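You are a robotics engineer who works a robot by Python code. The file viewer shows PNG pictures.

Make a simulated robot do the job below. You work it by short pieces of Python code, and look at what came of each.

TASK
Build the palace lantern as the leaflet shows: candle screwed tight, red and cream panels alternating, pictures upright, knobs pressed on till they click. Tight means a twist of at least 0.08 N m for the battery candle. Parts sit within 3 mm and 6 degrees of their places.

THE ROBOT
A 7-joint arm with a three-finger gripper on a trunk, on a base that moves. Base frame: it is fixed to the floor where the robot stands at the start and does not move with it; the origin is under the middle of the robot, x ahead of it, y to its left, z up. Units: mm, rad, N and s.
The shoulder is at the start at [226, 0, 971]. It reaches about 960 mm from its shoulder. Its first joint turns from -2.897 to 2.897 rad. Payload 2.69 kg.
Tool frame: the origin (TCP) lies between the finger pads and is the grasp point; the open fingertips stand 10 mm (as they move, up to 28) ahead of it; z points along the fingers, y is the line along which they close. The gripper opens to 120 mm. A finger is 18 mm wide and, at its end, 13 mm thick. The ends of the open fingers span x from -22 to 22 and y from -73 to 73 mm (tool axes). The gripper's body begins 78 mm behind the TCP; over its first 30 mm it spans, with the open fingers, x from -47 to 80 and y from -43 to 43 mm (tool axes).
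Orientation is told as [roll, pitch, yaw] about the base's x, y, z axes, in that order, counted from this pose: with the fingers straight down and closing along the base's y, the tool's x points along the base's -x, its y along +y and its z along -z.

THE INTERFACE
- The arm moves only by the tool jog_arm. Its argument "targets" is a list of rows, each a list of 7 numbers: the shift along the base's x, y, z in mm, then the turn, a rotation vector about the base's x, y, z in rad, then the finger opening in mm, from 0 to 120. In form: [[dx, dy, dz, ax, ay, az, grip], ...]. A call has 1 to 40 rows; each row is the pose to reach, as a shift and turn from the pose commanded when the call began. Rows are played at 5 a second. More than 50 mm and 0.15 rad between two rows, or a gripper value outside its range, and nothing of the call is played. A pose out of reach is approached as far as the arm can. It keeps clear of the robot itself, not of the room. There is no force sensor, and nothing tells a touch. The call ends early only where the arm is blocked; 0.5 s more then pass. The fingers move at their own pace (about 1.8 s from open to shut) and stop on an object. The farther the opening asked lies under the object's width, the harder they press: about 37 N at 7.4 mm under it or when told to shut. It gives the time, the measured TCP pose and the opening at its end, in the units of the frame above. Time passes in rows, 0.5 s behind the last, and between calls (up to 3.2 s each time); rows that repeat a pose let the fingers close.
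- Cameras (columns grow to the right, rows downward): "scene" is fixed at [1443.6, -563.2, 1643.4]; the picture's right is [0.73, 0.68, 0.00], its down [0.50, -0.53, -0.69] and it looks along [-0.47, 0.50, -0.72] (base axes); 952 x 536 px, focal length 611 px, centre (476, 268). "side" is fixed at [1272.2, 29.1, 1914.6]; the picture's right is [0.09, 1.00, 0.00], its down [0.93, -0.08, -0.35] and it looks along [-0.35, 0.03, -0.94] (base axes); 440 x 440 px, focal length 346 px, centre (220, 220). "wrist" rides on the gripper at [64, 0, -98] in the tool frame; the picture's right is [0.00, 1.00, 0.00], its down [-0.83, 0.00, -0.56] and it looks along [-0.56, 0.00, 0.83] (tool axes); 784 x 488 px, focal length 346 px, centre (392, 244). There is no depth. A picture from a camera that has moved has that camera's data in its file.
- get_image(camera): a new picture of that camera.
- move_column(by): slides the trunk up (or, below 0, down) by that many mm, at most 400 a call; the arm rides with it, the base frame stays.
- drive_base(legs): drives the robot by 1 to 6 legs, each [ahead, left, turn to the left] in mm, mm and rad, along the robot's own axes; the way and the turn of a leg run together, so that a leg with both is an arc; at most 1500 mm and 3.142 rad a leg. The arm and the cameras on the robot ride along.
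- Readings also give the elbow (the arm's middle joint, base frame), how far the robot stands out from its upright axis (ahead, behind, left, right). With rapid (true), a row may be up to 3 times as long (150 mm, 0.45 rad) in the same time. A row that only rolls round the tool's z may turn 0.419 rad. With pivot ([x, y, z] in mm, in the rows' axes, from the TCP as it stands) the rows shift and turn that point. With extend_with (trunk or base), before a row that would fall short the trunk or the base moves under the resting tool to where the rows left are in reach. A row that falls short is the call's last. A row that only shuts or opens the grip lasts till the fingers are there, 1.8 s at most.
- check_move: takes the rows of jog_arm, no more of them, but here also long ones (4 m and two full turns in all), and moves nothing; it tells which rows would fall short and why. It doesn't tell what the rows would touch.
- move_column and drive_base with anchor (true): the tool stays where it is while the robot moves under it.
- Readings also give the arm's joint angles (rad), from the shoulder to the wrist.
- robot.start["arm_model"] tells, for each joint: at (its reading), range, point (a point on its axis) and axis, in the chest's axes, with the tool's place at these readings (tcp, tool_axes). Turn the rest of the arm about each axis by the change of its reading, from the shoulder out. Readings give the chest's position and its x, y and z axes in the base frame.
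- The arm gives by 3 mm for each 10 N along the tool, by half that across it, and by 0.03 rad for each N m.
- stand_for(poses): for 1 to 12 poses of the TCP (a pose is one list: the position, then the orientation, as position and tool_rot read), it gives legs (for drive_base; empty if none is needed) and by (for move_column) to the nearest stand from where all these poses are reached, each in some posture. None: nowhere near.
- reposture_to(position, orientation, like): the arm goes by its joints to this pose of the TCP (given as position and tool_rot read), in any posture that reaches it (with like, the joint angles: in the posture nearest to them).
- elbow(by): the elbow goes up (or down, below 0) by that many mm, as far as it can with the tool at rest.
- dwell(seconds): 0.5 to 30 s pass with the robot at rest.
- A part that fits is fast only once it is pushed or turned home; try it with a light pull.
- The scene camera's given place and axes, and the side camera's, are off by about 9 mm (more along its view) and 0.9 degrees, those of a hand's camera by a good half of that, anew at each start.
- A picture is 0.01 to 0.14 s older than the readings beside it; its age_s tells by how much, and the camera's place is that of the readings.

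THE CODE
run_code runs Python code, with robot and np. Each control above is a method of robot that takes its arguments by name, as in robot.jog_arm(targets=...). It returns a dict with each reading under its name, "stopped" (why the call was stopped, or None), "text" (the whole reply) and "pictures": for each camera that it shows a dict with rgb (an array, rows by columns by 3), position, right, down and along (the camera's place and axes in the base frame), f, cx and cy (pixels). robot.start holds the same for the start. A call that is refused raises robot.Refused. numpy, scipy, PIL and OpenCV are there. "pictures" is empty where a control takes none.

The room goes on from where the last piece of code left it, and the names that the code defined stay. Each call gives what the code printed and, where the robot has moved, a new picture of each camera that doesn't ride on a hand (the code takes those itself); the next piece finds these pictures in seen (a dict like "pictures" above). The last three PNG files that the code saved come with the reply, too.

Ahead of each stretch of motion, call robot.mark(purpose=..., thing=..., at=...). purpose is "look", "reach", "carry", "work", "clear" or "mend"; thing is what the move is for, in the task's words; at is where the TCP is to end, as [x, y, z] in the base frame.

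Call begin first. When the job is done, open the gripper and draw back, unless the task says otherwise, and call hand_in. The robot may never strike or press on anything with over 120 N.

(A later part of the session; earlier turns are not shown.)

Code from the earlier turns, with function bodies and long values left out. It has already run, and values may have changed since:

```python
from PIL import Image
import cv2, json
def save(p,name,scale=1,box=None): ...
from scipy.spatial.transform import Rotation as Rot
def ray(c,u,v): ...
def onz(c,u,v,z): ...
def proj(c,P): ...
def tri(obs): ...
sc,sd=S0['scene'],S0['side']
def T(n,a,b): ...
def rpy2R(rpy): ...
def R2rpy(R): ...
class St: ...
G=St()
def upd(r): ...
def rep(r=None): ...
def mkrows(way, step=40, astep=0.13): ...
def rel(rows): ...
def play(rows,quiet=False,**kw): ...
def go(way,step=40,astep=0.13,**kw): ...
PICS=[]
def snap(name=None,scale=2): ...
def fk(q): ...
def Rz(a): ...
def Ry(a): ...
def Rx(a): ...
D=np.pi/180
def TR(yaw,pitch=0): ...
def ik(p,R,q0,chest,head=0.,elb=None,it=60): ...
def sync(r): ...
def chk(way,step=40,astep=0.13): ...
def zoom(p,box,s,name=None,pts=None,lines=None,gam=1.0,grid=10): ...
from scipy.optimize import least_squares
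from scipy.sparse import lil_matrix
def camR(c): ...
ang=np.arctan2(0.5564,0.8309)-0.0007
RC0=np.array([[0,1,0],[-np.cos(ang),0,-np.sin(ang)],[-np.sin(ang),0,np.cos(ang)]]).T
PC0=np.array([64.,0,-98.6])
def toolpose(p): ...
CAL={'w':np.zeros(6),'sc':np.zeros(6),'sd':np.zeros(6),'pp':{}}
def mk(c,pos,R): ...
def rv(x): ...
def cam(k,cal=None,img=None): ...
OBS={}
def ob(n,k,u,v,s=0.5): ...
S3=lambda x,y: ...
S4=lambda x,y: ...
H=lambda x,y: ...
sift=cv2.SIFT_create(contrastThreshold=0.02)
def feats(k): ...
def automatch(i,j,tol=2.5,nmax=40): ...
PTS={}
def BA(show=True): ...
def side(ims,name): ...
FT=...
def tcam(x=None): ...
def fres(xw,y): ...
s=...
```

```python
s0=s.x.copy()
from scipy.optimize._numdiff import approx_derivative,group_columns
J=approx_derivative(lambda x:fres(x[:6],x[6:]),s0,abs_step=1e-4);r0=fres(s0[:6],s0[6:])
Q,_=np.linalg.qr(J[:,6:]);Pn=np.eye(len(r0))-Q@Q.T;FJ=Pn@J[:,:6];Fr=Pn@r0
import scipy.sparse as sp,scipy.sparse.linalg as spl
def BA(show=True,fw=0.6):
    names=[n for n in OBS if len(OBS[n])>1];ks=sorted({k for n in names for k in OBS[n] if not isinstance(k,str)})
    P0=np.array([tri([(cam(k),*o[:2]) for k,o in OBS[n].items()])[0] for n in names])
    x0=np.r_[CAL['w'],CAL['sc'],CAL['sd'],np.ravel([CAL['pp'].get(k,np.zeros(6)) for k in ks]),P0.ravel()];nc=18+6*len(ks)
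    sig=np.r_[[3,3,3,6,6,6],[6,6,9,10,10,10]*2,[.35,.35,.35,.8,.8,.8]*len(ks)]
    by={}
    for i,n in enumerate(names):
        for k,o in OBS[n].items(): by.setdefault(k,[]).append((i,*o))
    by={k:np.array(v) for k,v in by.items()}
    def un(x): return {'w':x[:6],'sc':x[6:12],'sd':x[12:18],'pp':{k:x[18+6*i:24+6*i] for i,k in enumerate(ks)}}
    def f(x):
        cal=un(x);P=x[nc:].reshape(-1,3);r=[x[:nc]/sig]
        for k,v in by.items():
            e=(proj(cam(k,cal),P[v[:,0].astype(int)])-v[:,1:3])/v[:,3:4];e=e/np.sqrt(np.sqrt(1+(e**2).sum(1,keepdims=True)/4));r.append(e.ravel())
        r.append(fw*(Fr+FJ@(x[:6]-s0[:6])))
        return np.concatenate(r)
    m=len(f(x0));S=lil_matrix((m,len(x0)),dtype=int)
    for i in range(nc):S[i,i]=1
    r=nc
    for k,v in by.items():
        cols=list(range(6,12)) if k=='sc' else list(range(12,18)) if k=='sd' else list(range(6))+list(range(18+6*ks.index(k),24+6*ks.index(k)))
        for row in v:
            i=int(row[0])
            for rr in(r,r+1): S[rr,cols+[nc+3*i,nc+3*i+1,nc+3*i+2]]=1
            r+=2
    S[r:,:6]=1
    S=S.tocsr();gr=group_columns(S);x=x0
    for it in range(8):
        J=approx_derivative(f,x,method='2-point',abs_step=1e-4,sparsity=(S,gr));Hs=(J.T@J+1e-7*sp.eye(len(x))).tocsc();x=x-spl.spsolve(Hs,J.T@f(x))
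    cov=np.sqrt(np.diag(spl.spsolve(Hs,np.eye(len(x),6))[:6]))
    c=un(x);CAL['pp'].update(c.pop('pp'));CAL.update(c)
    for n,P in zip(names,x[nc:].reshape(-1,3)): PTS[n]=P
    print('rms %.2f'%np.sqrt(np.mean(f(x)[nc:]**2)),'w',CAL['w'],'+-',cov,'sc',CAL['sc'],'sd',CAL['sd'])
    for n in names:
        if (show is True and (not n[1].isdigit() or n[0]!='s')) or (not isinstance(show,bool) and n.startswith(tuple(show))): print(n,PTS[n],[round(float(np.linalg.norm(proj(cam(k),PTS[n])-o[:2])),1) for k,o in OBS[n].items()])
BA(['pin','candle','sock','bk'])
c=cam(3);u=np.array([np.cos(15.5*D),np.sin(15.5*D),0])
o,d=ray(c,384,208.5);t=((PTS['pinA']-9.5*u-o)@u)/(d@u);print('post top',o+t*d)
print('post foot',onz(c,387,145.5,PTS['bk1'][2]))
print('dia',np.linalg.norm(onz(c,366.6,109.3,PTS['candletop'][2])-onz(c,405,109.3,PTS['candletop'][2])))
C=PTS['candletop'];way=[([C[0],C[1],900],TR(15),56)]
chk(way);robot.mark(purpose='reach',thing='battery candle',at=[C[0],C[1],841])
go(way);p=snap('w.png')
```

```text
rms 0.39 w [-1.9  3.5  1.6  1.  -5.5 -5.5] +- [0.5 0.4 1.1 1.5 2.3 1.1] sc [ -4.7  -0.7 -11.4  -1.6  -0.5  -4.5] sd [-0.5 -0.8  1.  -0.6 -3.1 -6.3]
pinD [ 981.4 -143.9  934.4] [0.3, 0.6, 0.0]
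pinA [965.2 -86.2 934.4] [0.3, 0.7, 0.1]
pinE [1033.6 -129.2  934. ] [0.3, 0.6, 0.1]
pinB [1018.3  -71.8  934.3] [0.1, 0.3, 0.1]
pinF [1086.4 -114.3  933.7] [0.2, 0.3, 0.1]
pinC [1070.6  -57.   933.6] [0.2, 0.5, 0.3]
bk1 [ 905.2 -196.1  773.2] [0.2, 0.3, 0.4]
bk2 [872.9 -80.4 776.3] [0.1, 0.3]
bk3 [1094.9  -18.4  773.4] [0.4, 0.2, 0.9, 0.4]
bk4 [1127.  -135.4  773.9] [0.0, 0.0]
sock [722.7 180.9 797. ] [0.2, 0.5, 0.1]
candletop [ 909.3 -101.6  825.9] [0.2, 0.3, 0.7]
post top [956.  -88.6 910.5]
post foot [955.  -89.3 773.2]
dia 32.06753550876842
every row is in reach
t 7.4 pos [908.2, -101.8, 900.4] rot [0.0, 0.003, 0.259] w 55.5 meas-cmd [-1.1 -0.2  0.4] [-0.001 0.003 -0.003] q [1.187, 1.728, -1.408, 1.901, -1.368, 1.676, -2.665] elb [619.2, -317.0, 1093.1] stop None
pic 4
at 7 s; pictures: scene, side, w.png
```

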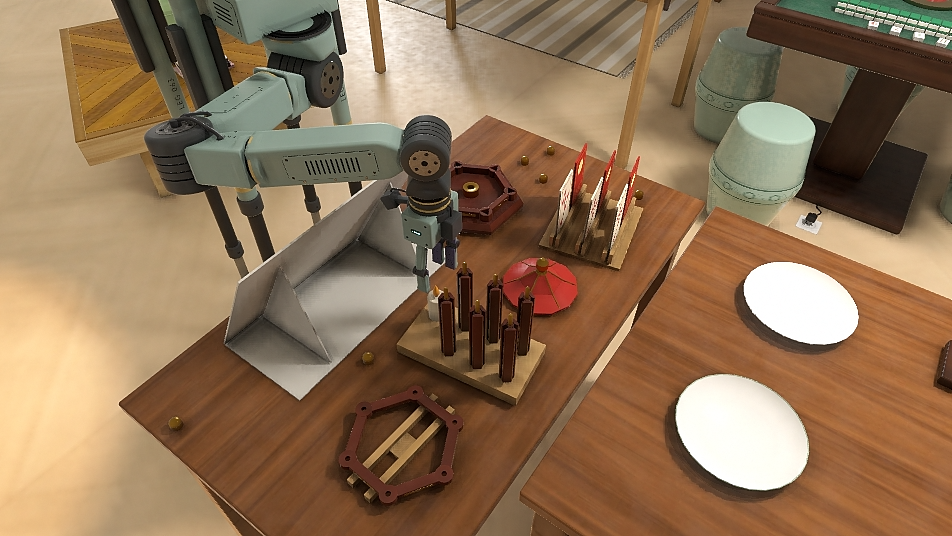

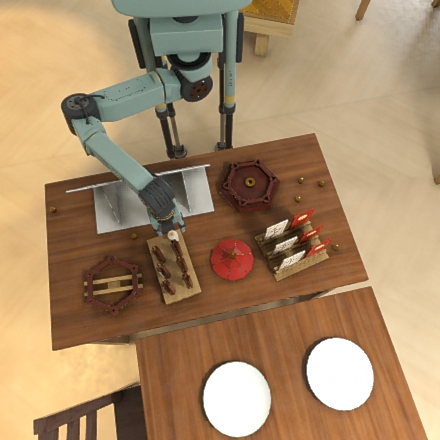

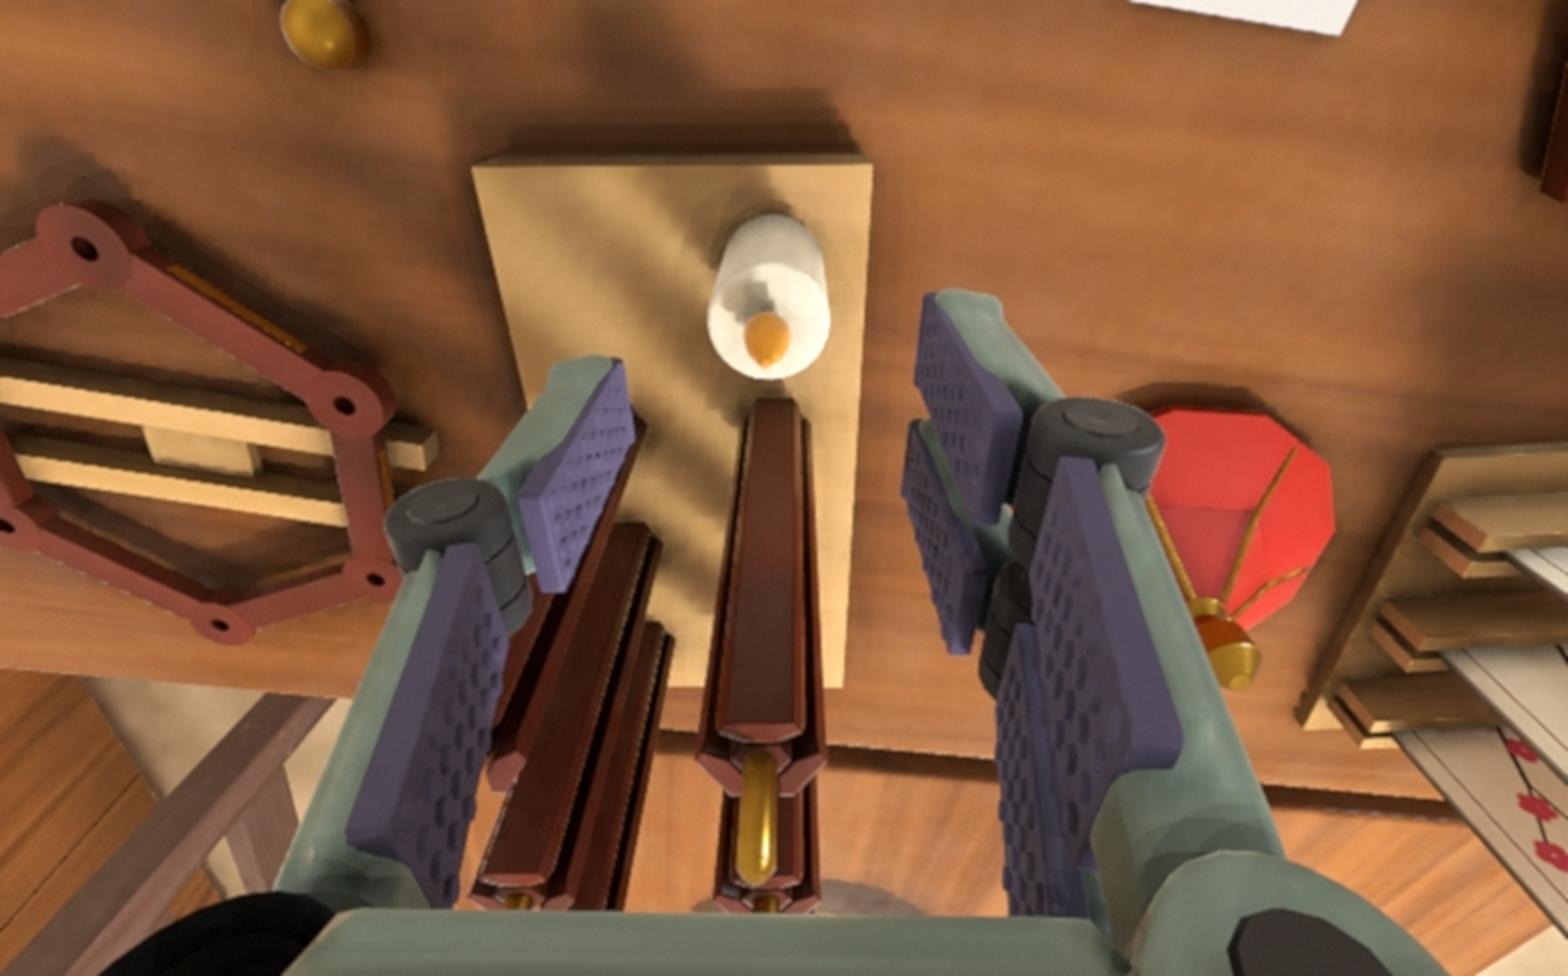

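```python
robot.mark(purpose='reach',thing='battery candle',at=[909,-102,835])
r=upd(robot.elbow(by=110));print(r['text'])
side([zoom(PICS[4],(335,345,425,460),9,gam=.6),zoom(PICS[4],(345,70,445,210),7.4,gam=1)],'a.png')
print(automatch(3,4))
```

```text
clock: 8.6
position: [908.4, -101.8, 900.6]
tool_rot: [-0.001, 0.003, 0.259]
width: 55.5
joint angles: [1.201, 2.094, -1.663, 1.899, -1.091, 1.335, -2.787]
elbow: [601.8, -279.5, 1205.3]
trunk travel left (down, up): [-606.0, 7.0]
robot x, y, heading: [230.1, 1.3, -0.0]
stands out: [730.0, 306.0, 306.0, 359.0]
chest position: [356.8, -0.7, 1027.1]
chest axes: [[1.0, 0.0, -0.0001], [0.0, 1.0, 0.0], [0.0001, 0.0, 1.0]]
40
at 9 s; pictures: scene, side, a.png
```

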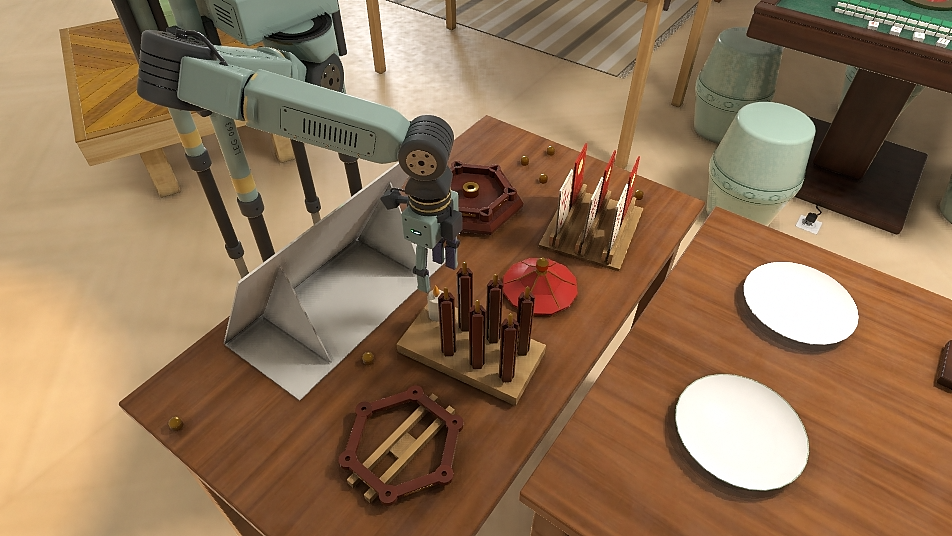

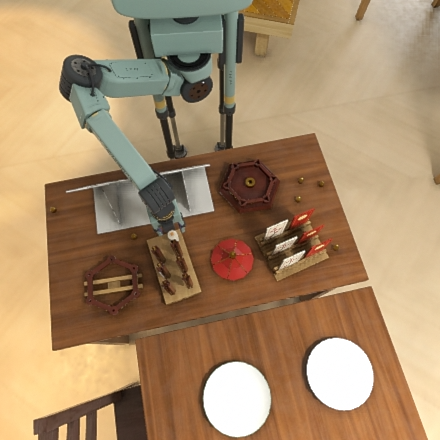

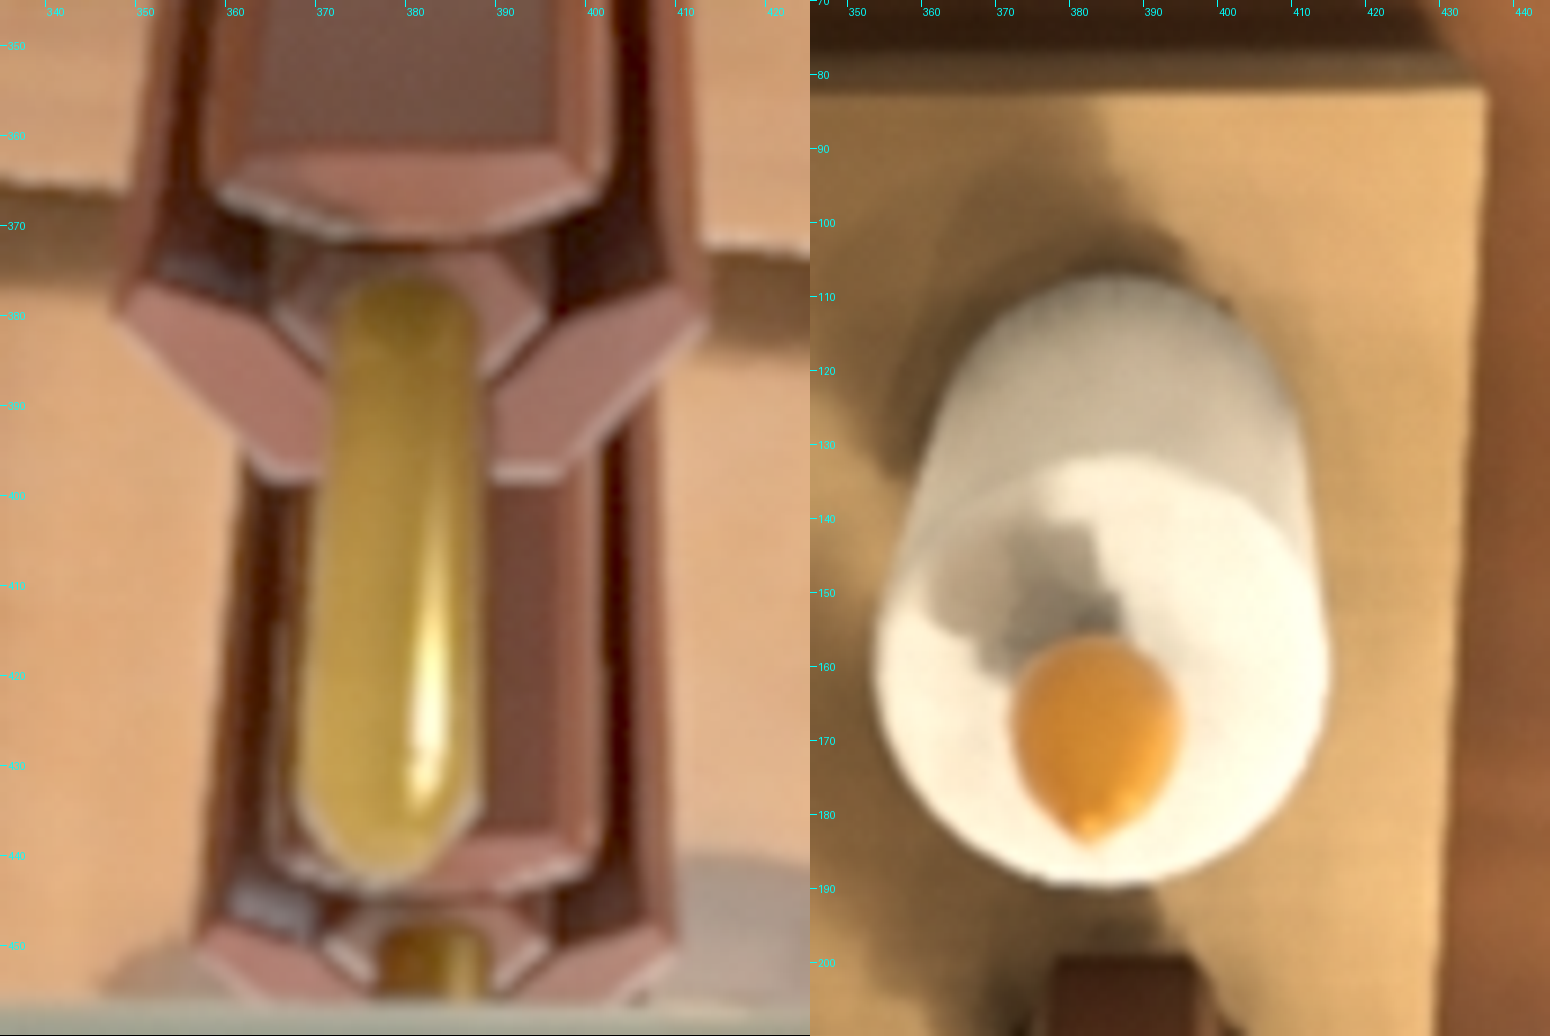

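```python
ob('candletop',4,384.5,160.7);ob('bk2',4,436.5,82.2);ob('bk1',4,236,83.5);ob('bk3',4,421.5,343.5);ob('pinA',4,377.8,433,1)
ob('rh0',4,*H(85,248),.7);ob('rh5',4,*H(344,405),.7);ob('rh4',4,*H(376,579),.7);ob('rh3',4,*H(220,625),.7);ob('foot',4,*H(1339,36))
ob('ptA',4,380.2,361.3);ob('ptA',3,384,208.6)
ob('pfA',4,387.3,198.8);ob('pfA',3,386.8,145.5)
BA(['pin','candle','sock','bk','pt','pf'])
c=cam(4);C=PTS['candletop']
print('candle foot',onz(c,386.5,106.7,PTS['pfA'][2])+16*u)
zt=PTS['ptA'][2]
for n,q in dict(fl=(363.5,361.5),fr=(397,361.2),l1=(358.5,366),r1=(402,365.5),l2=(350,376.5),r2=(410.5,376),l3=(347.5,380),r3=(413.7,380.5),l4=(364,398.8),r4=(397.5,398.8),inn=(381,371.5),corel=(365,379),corer=(396,379)).items():
    P=onz(c,*q,zt)-PTS['pinA'];print(n,np.round(Rz(-15.5*D)@P,1))
```

```text
rms 0.43 w [-1.9  3.9  1.7  0.6 -8.  -6. ] +- [0.5 0.3 1.1 1.3 1.7 1.1] sc [ -5.5  -0.1 -10.2  -3.7  -0.6  -3.1] sd [-0.4 -0.6  0.9 -1.1 -3.9 -4.7]
pinD [ 981.6 -144.4  934.5] [0.3, 0.6, 0.0]
pinA [965.4 -87.  934.5] [0.7, 0.5, 0.2, 0.8]
pinE [1033.8 -129.8  934.2] [0.3, 0.6, 0.1]
pinB [1018.6  -72.4  934.4] [0.1, 0.3, 0.1]
pinF [1086.6 -115.   933.9] [0.2, 0.3, 0.1]
pinC [1070.9  -57.6  933.7] [0.2, 0.5, 0.3]
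bk1 [ 905.3 -196.9  773.3] [0.1, 0.3, 0.5, 0.1]
bk2 [873.3 -81.3 774.3] [0.4, 0.4, 0.2]
bk3 [1095.3  -19.6  773.3] [0.6, 0.3, 0.8, 0.4, 0.1]
bk4 [1127.3 -136.5  774.4] [0.0, 0.0]
sock [723.3 180.2 796.3] [0.2, 0.5, 0.1]
candletop [ 909.5 -102.4  825.6] [0.3, 0.4, 0.6, 0.1]
ptA [955.  -89.8 913.1] [0.2, 0.5]
pfA [955.7 -90.2 772.2] [0.1, 0.1]
candle foot [ 910.1 -102.2  772.2]
fl [-10.6  -6.4 -21.4]
fr [-10.8   6.4 -21.4]
l1 [ -7.9  -8.4 -21.4]
r1 [ -8.3   8.3 -21.4]
l2 [ -1.4 -12.2 -21.4]
r2 [ -1.8  11.7 -21.4]
l3 [  0.9 -13.4 -21.4]
r3 [  1.   13.1 -21.4]
l4 [ 13.6  -7.5 -21.4]
r4 [ 13.5   6.6 -21.4]
inn [ -4.6   0.2 -21.4]
corel [  0.2  -6.3 -21.4]
corer [  0.1   6.  -21.4]
at 9 s; pictures: none, as the robot has not moved
```

```python
def TRc(yaw,pitch=0): return Ry(-0.002)@TR(yaw,pitch)
C=PTS['candletop'];tgt=np.array([C[0]+0.8,C[1],837])
way=[(tgt+[0,0,25],TRc(15),50),(tgt,TRc(15),48,13)]
chk(way)
go(way+[(None,None,22)]);p=snap('w.png')
```

```text
every row is in reach
t 10.4 pos [910.2, -101.7, 838.1] rot [0.001, -0.003, 0.261] w 31.2 meas-cmd [-0.1  0.7  1.1] [0.002 -0.001 -0.001] q [1.187, 1.878, -1.674, 1.932, -1.314, 1.37, -2.698] elb [620.9, -304.9, 1135.3] stop None
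pic 5
at 10 s; pictures: scene, side, w.png
```

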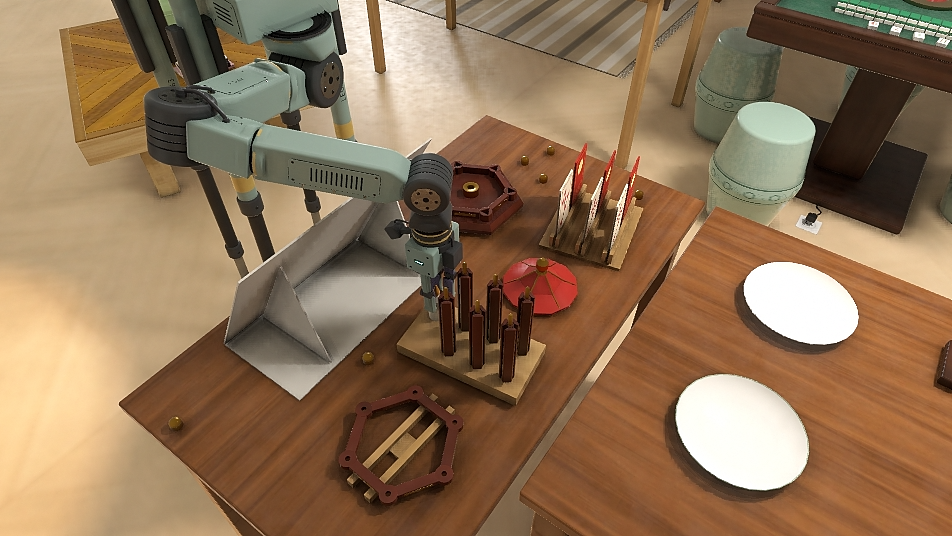

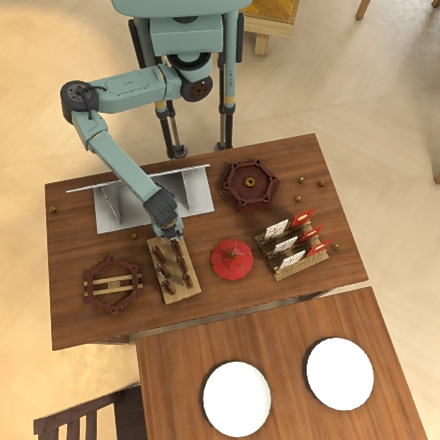

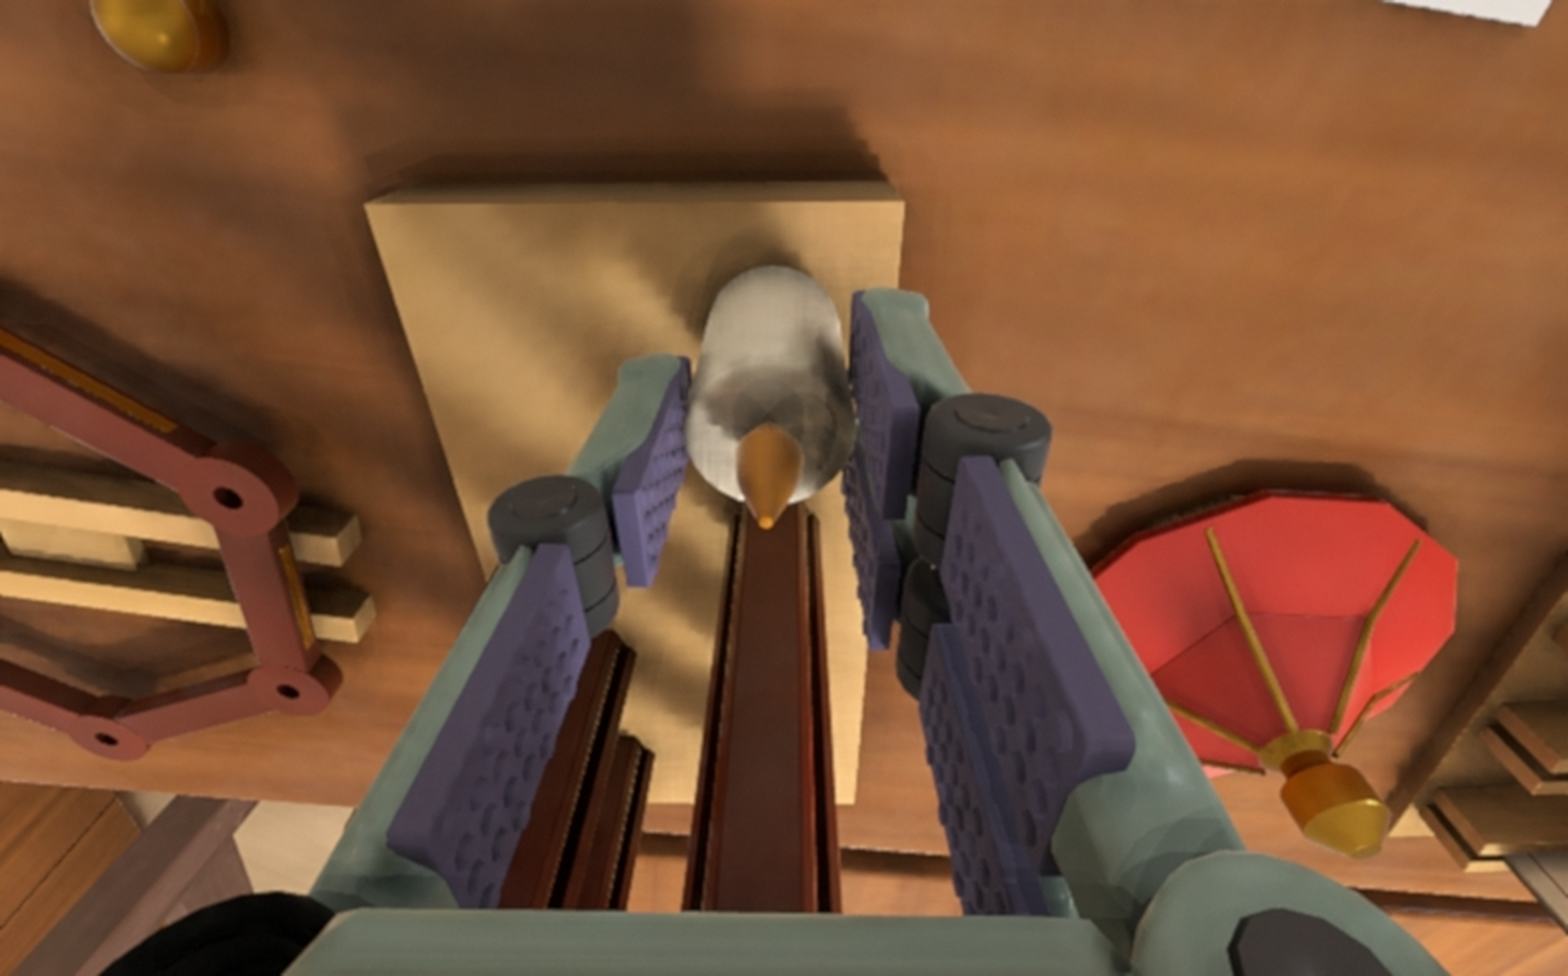

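```python
def spline(way,step=38,astep=0.12,rad=40):
    # corner-rounded path through the waypoints, evenly sampled, eased at both ends
    P=[G.p];Rs=[G.R];gs=[G.grip]
    for wp in way:
        P.append(np.array(wp[0],float) if wp[0] is not None else P[-1]);Rs.append(wp[1] if wp[1] is not None else Rs[-1]);gs.append(wp[2] if wp[2] is not None else gs[-1])
    # yaw is unwrapped piece by piece
    ypr=[np.array(R2rpy(Rs[0]))]
    for a,b in zip(Rs[:-1],Rs[1:]):
        e=np.array(R2rpy(b));e[2]=ypr[-1][2]+(e[2]-ypr[-1][2]+np.pi)%(2*np.pi)-np.pi;ypr.append(e)
    X=np.c_[np.array(P),np.array(ypr),gs]
    pts=[X[0]]
    for i in range(1,len(X)-1):
        la,lb=np.linalg.norm(X[i,:3]-X[i-1,:3]),np.linalg.norm(X[i+1,:3]-X[i,:3])
        rr=way[i-1][3] if len(way[i-1])>3 else rad
        a=X[i]+(X[i-1]-X[i])*min(.5,rr/max(la,1e-6));b=X[i]+(X[i+1]-X[i])*min(.5,rr/max(lb,1e-6))
        for t in np.linspace(0,1,9): pts.append((1-t)**2*a+2*t*(1-t)*X[i]+t*t*b)
    pts.append(X[-1]);pts=np.array(pts);d=np.diff(pts,axis=0)
    c=np.r_[0,np.cumsum(np.maximum(np.linalg.norm(d[:,:3],axis=1)/step,np.linalg.norm(d[:,3:6],axis=1)/astep)+1e-9)]
    n=max(1,int(np.ceil(c[-1]+1)));wt=np.ones(n)
    if n>2: wt[0]=wt[-1]=.5
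    s=np.cumsum(wt)/wt.sum()*c[-1]
    Y=np.array([np.interp(s,c,pts[:,j]) for j in range(7)]).T
    return [(y[:3],rpy2R(y[3:6]),float(np.clip(y[6],0,120))) for y in Y]
def fly(way,check=True,**kw):
    rows=spline(way,**kw)
    if check:
        t=robot.check_move(targets=rel(rows[:40]))['text']
        if 'every row is in reach' not in t: print('NOT PLAYED:',t);return None
    return play(rows)
robot.mark(purpose='carry',thing='battery candle',at=[723,180,870])
p0=G.p.copy()
fly([(p0+[0,0,50],None,None,15),([890,0,945],TRc(25),None),([830,130,955],TRc(45),None)])
p=snap('w.png')
```

```text
t 12.9 pos [829.7, 130.7, 956.1] rot [-0.006, -0.008, 0.784] w 31.2 meas-cmd [-0.3  0.7  1.1] [0.001 -0.008 -0.001] q [0.778, 1.897, -1.304, 2.082, -1.164, 1.628, -2.567] elb [723.1, -213.6, 1155.8] stop None
pic 6
at 13 s; pictures: scene, side, w.png
```

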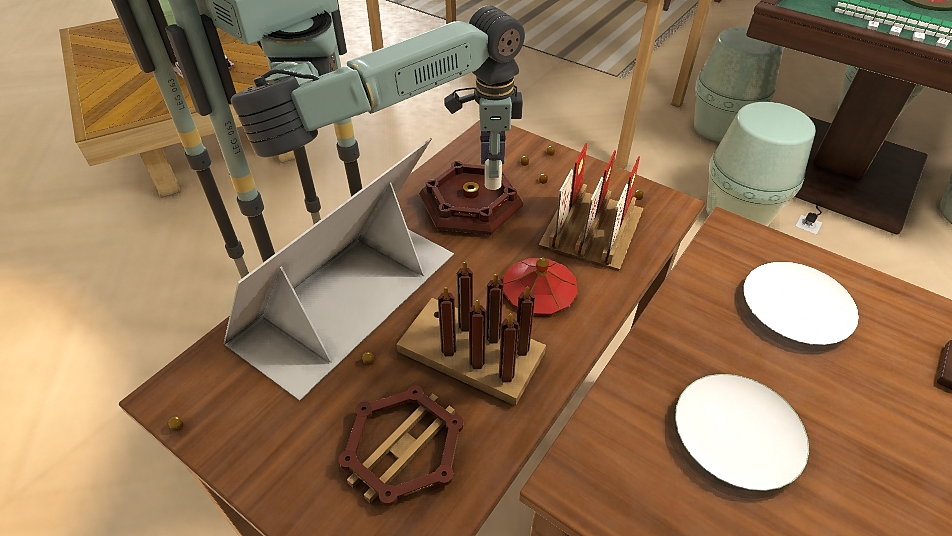

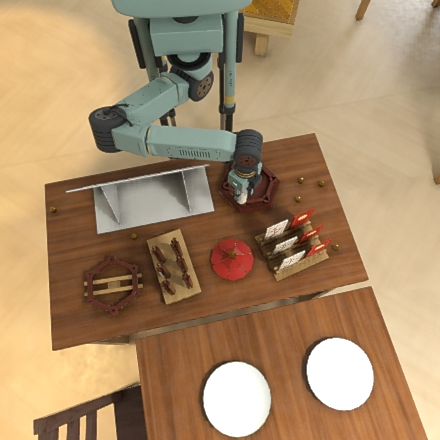

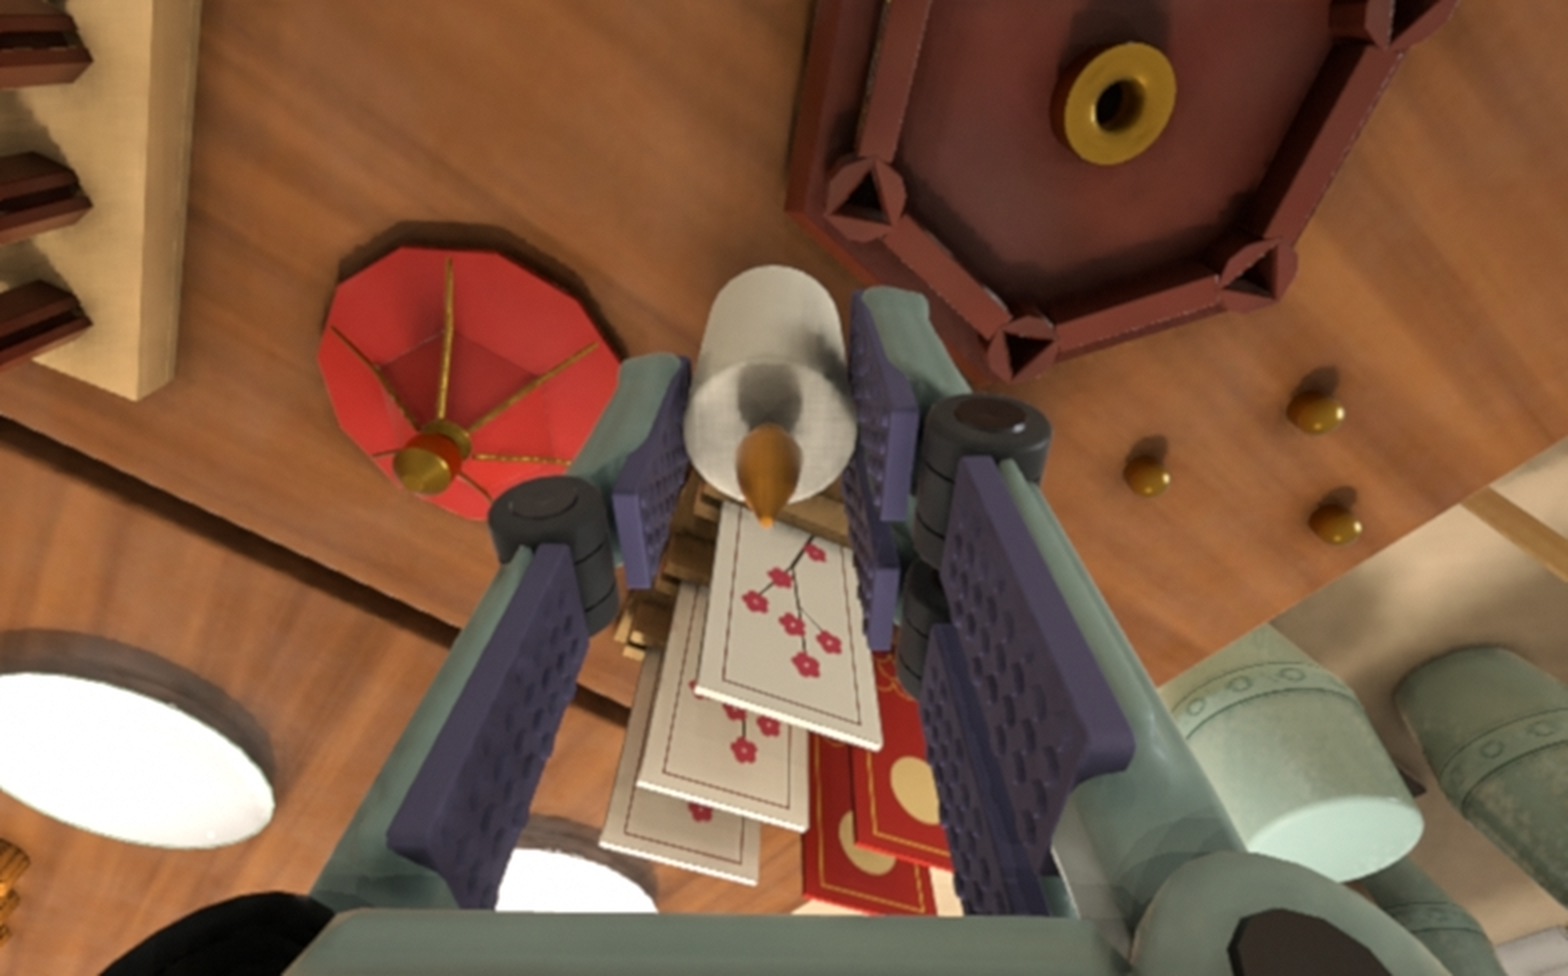

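```python
fly([([728,186,935],TRc(75),None)])
p=snap('w.png')
zoom(seen['scene'],(460,150,530,215),12,'a.png',gam=.7)
```

```text
t 14.5 pos [727.7, 186.0, 935.3] rot [-0.002, -0.003, 1.308] w 31.2 meas-cmd [-0.3  0.   0.3] [0.002 -0.001 -0.001] q [0.627, 1.855, -1.246, 2.302, -1.147, 1.611, -2.717] elb [752.6, -174.8, 1142.4] stop None
pic 7
at 14 s; pictures: scene, side, w.png, a.png
```

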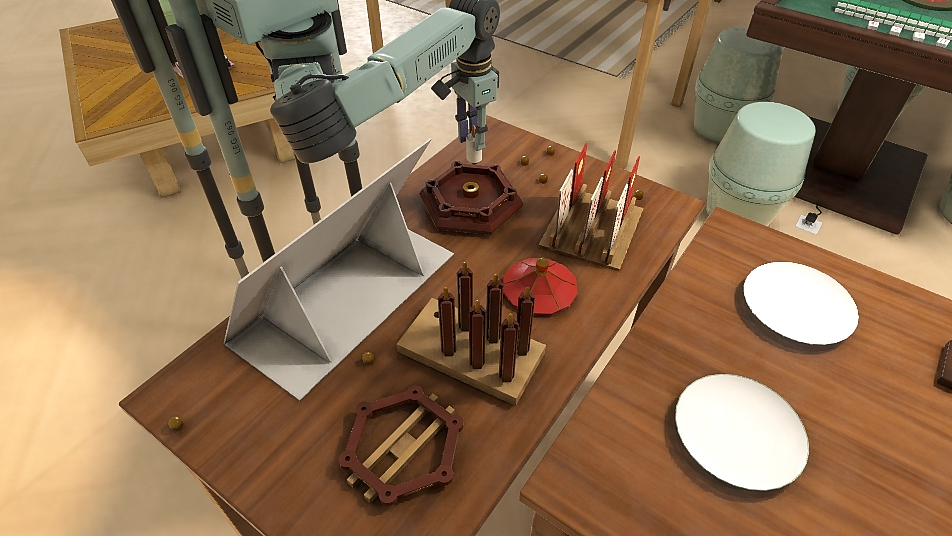

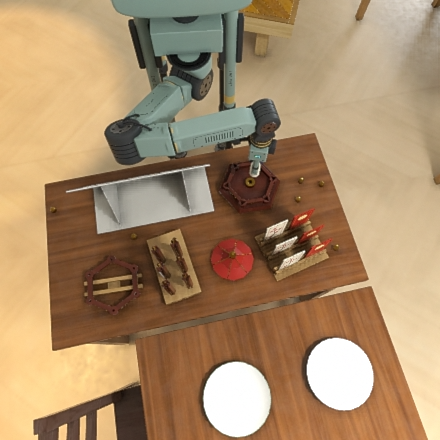

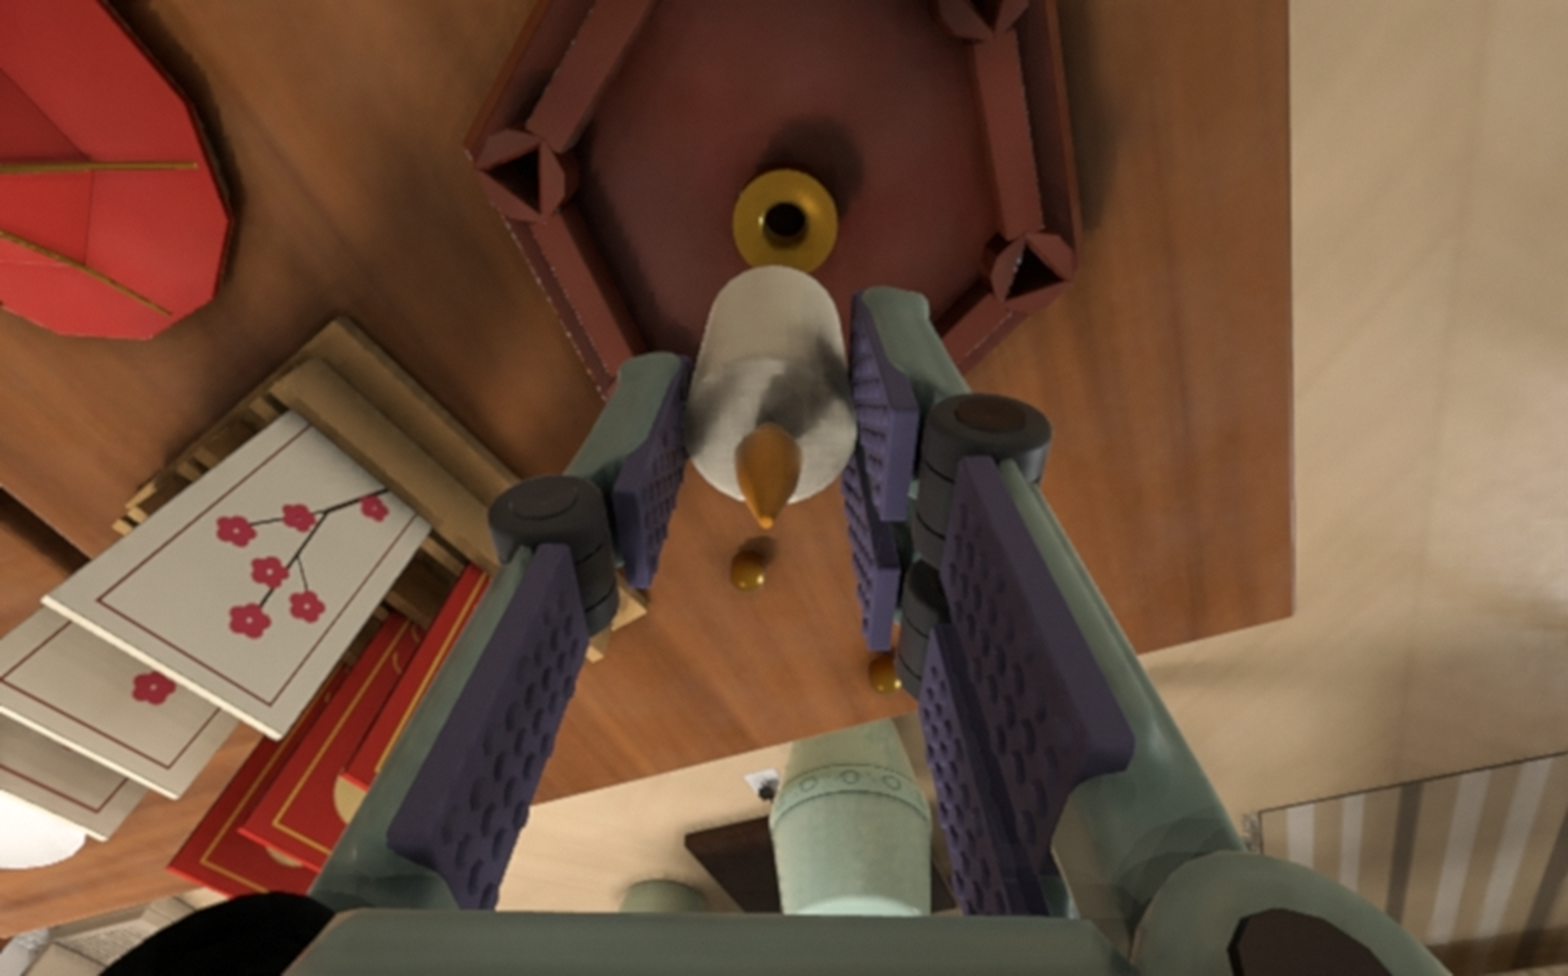

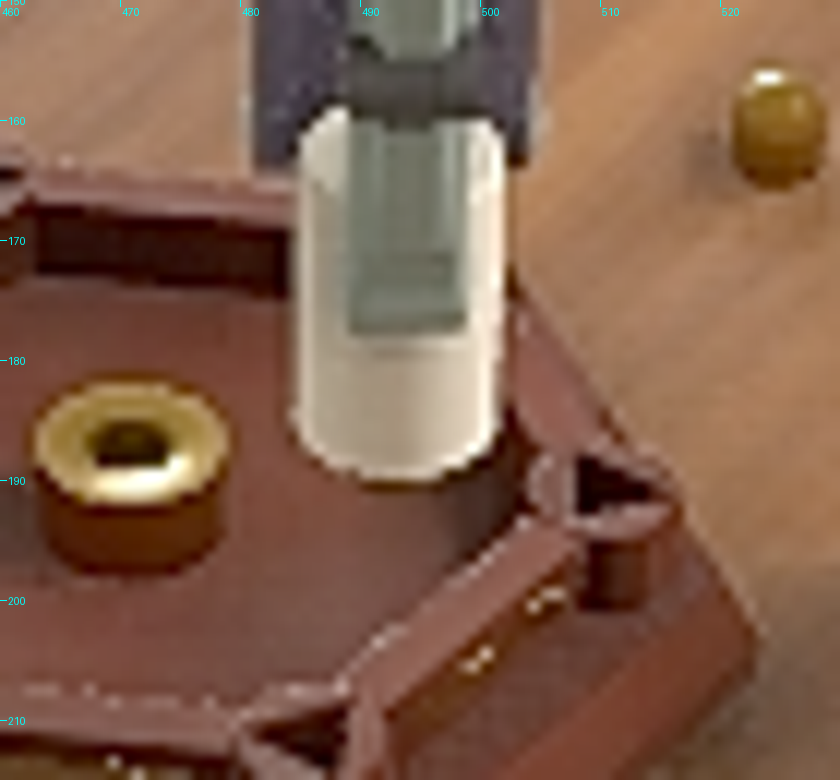

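```python
side([zoom(PICS[7],(230,50,305,125),10,gam=.6),zoom(PICS[7],(475,100,550,175),10,gam=.6)],'a.png')
side([zoom(PICS[6],(400,60,470,130),8,gam=.6),zoom(PICS[6],(480,140,550,210),8,gam=.6),zoom(PICS[6],(595,105,665,175),8,gam=.6)],'b.png')
side([zoom(PICS[7],(355,75,430,150),9,gam=.7),zoom(PICS[6],(520,15,595,90),9,gam=.7)],'c.png')
print([automatch(*ij) for ij in [(4,5),(3,6),(4,6),(6,7)]])
```

```text
[40, 13, 3, 18]
at 14 s; pictures: a.png, b.png, c.png
```

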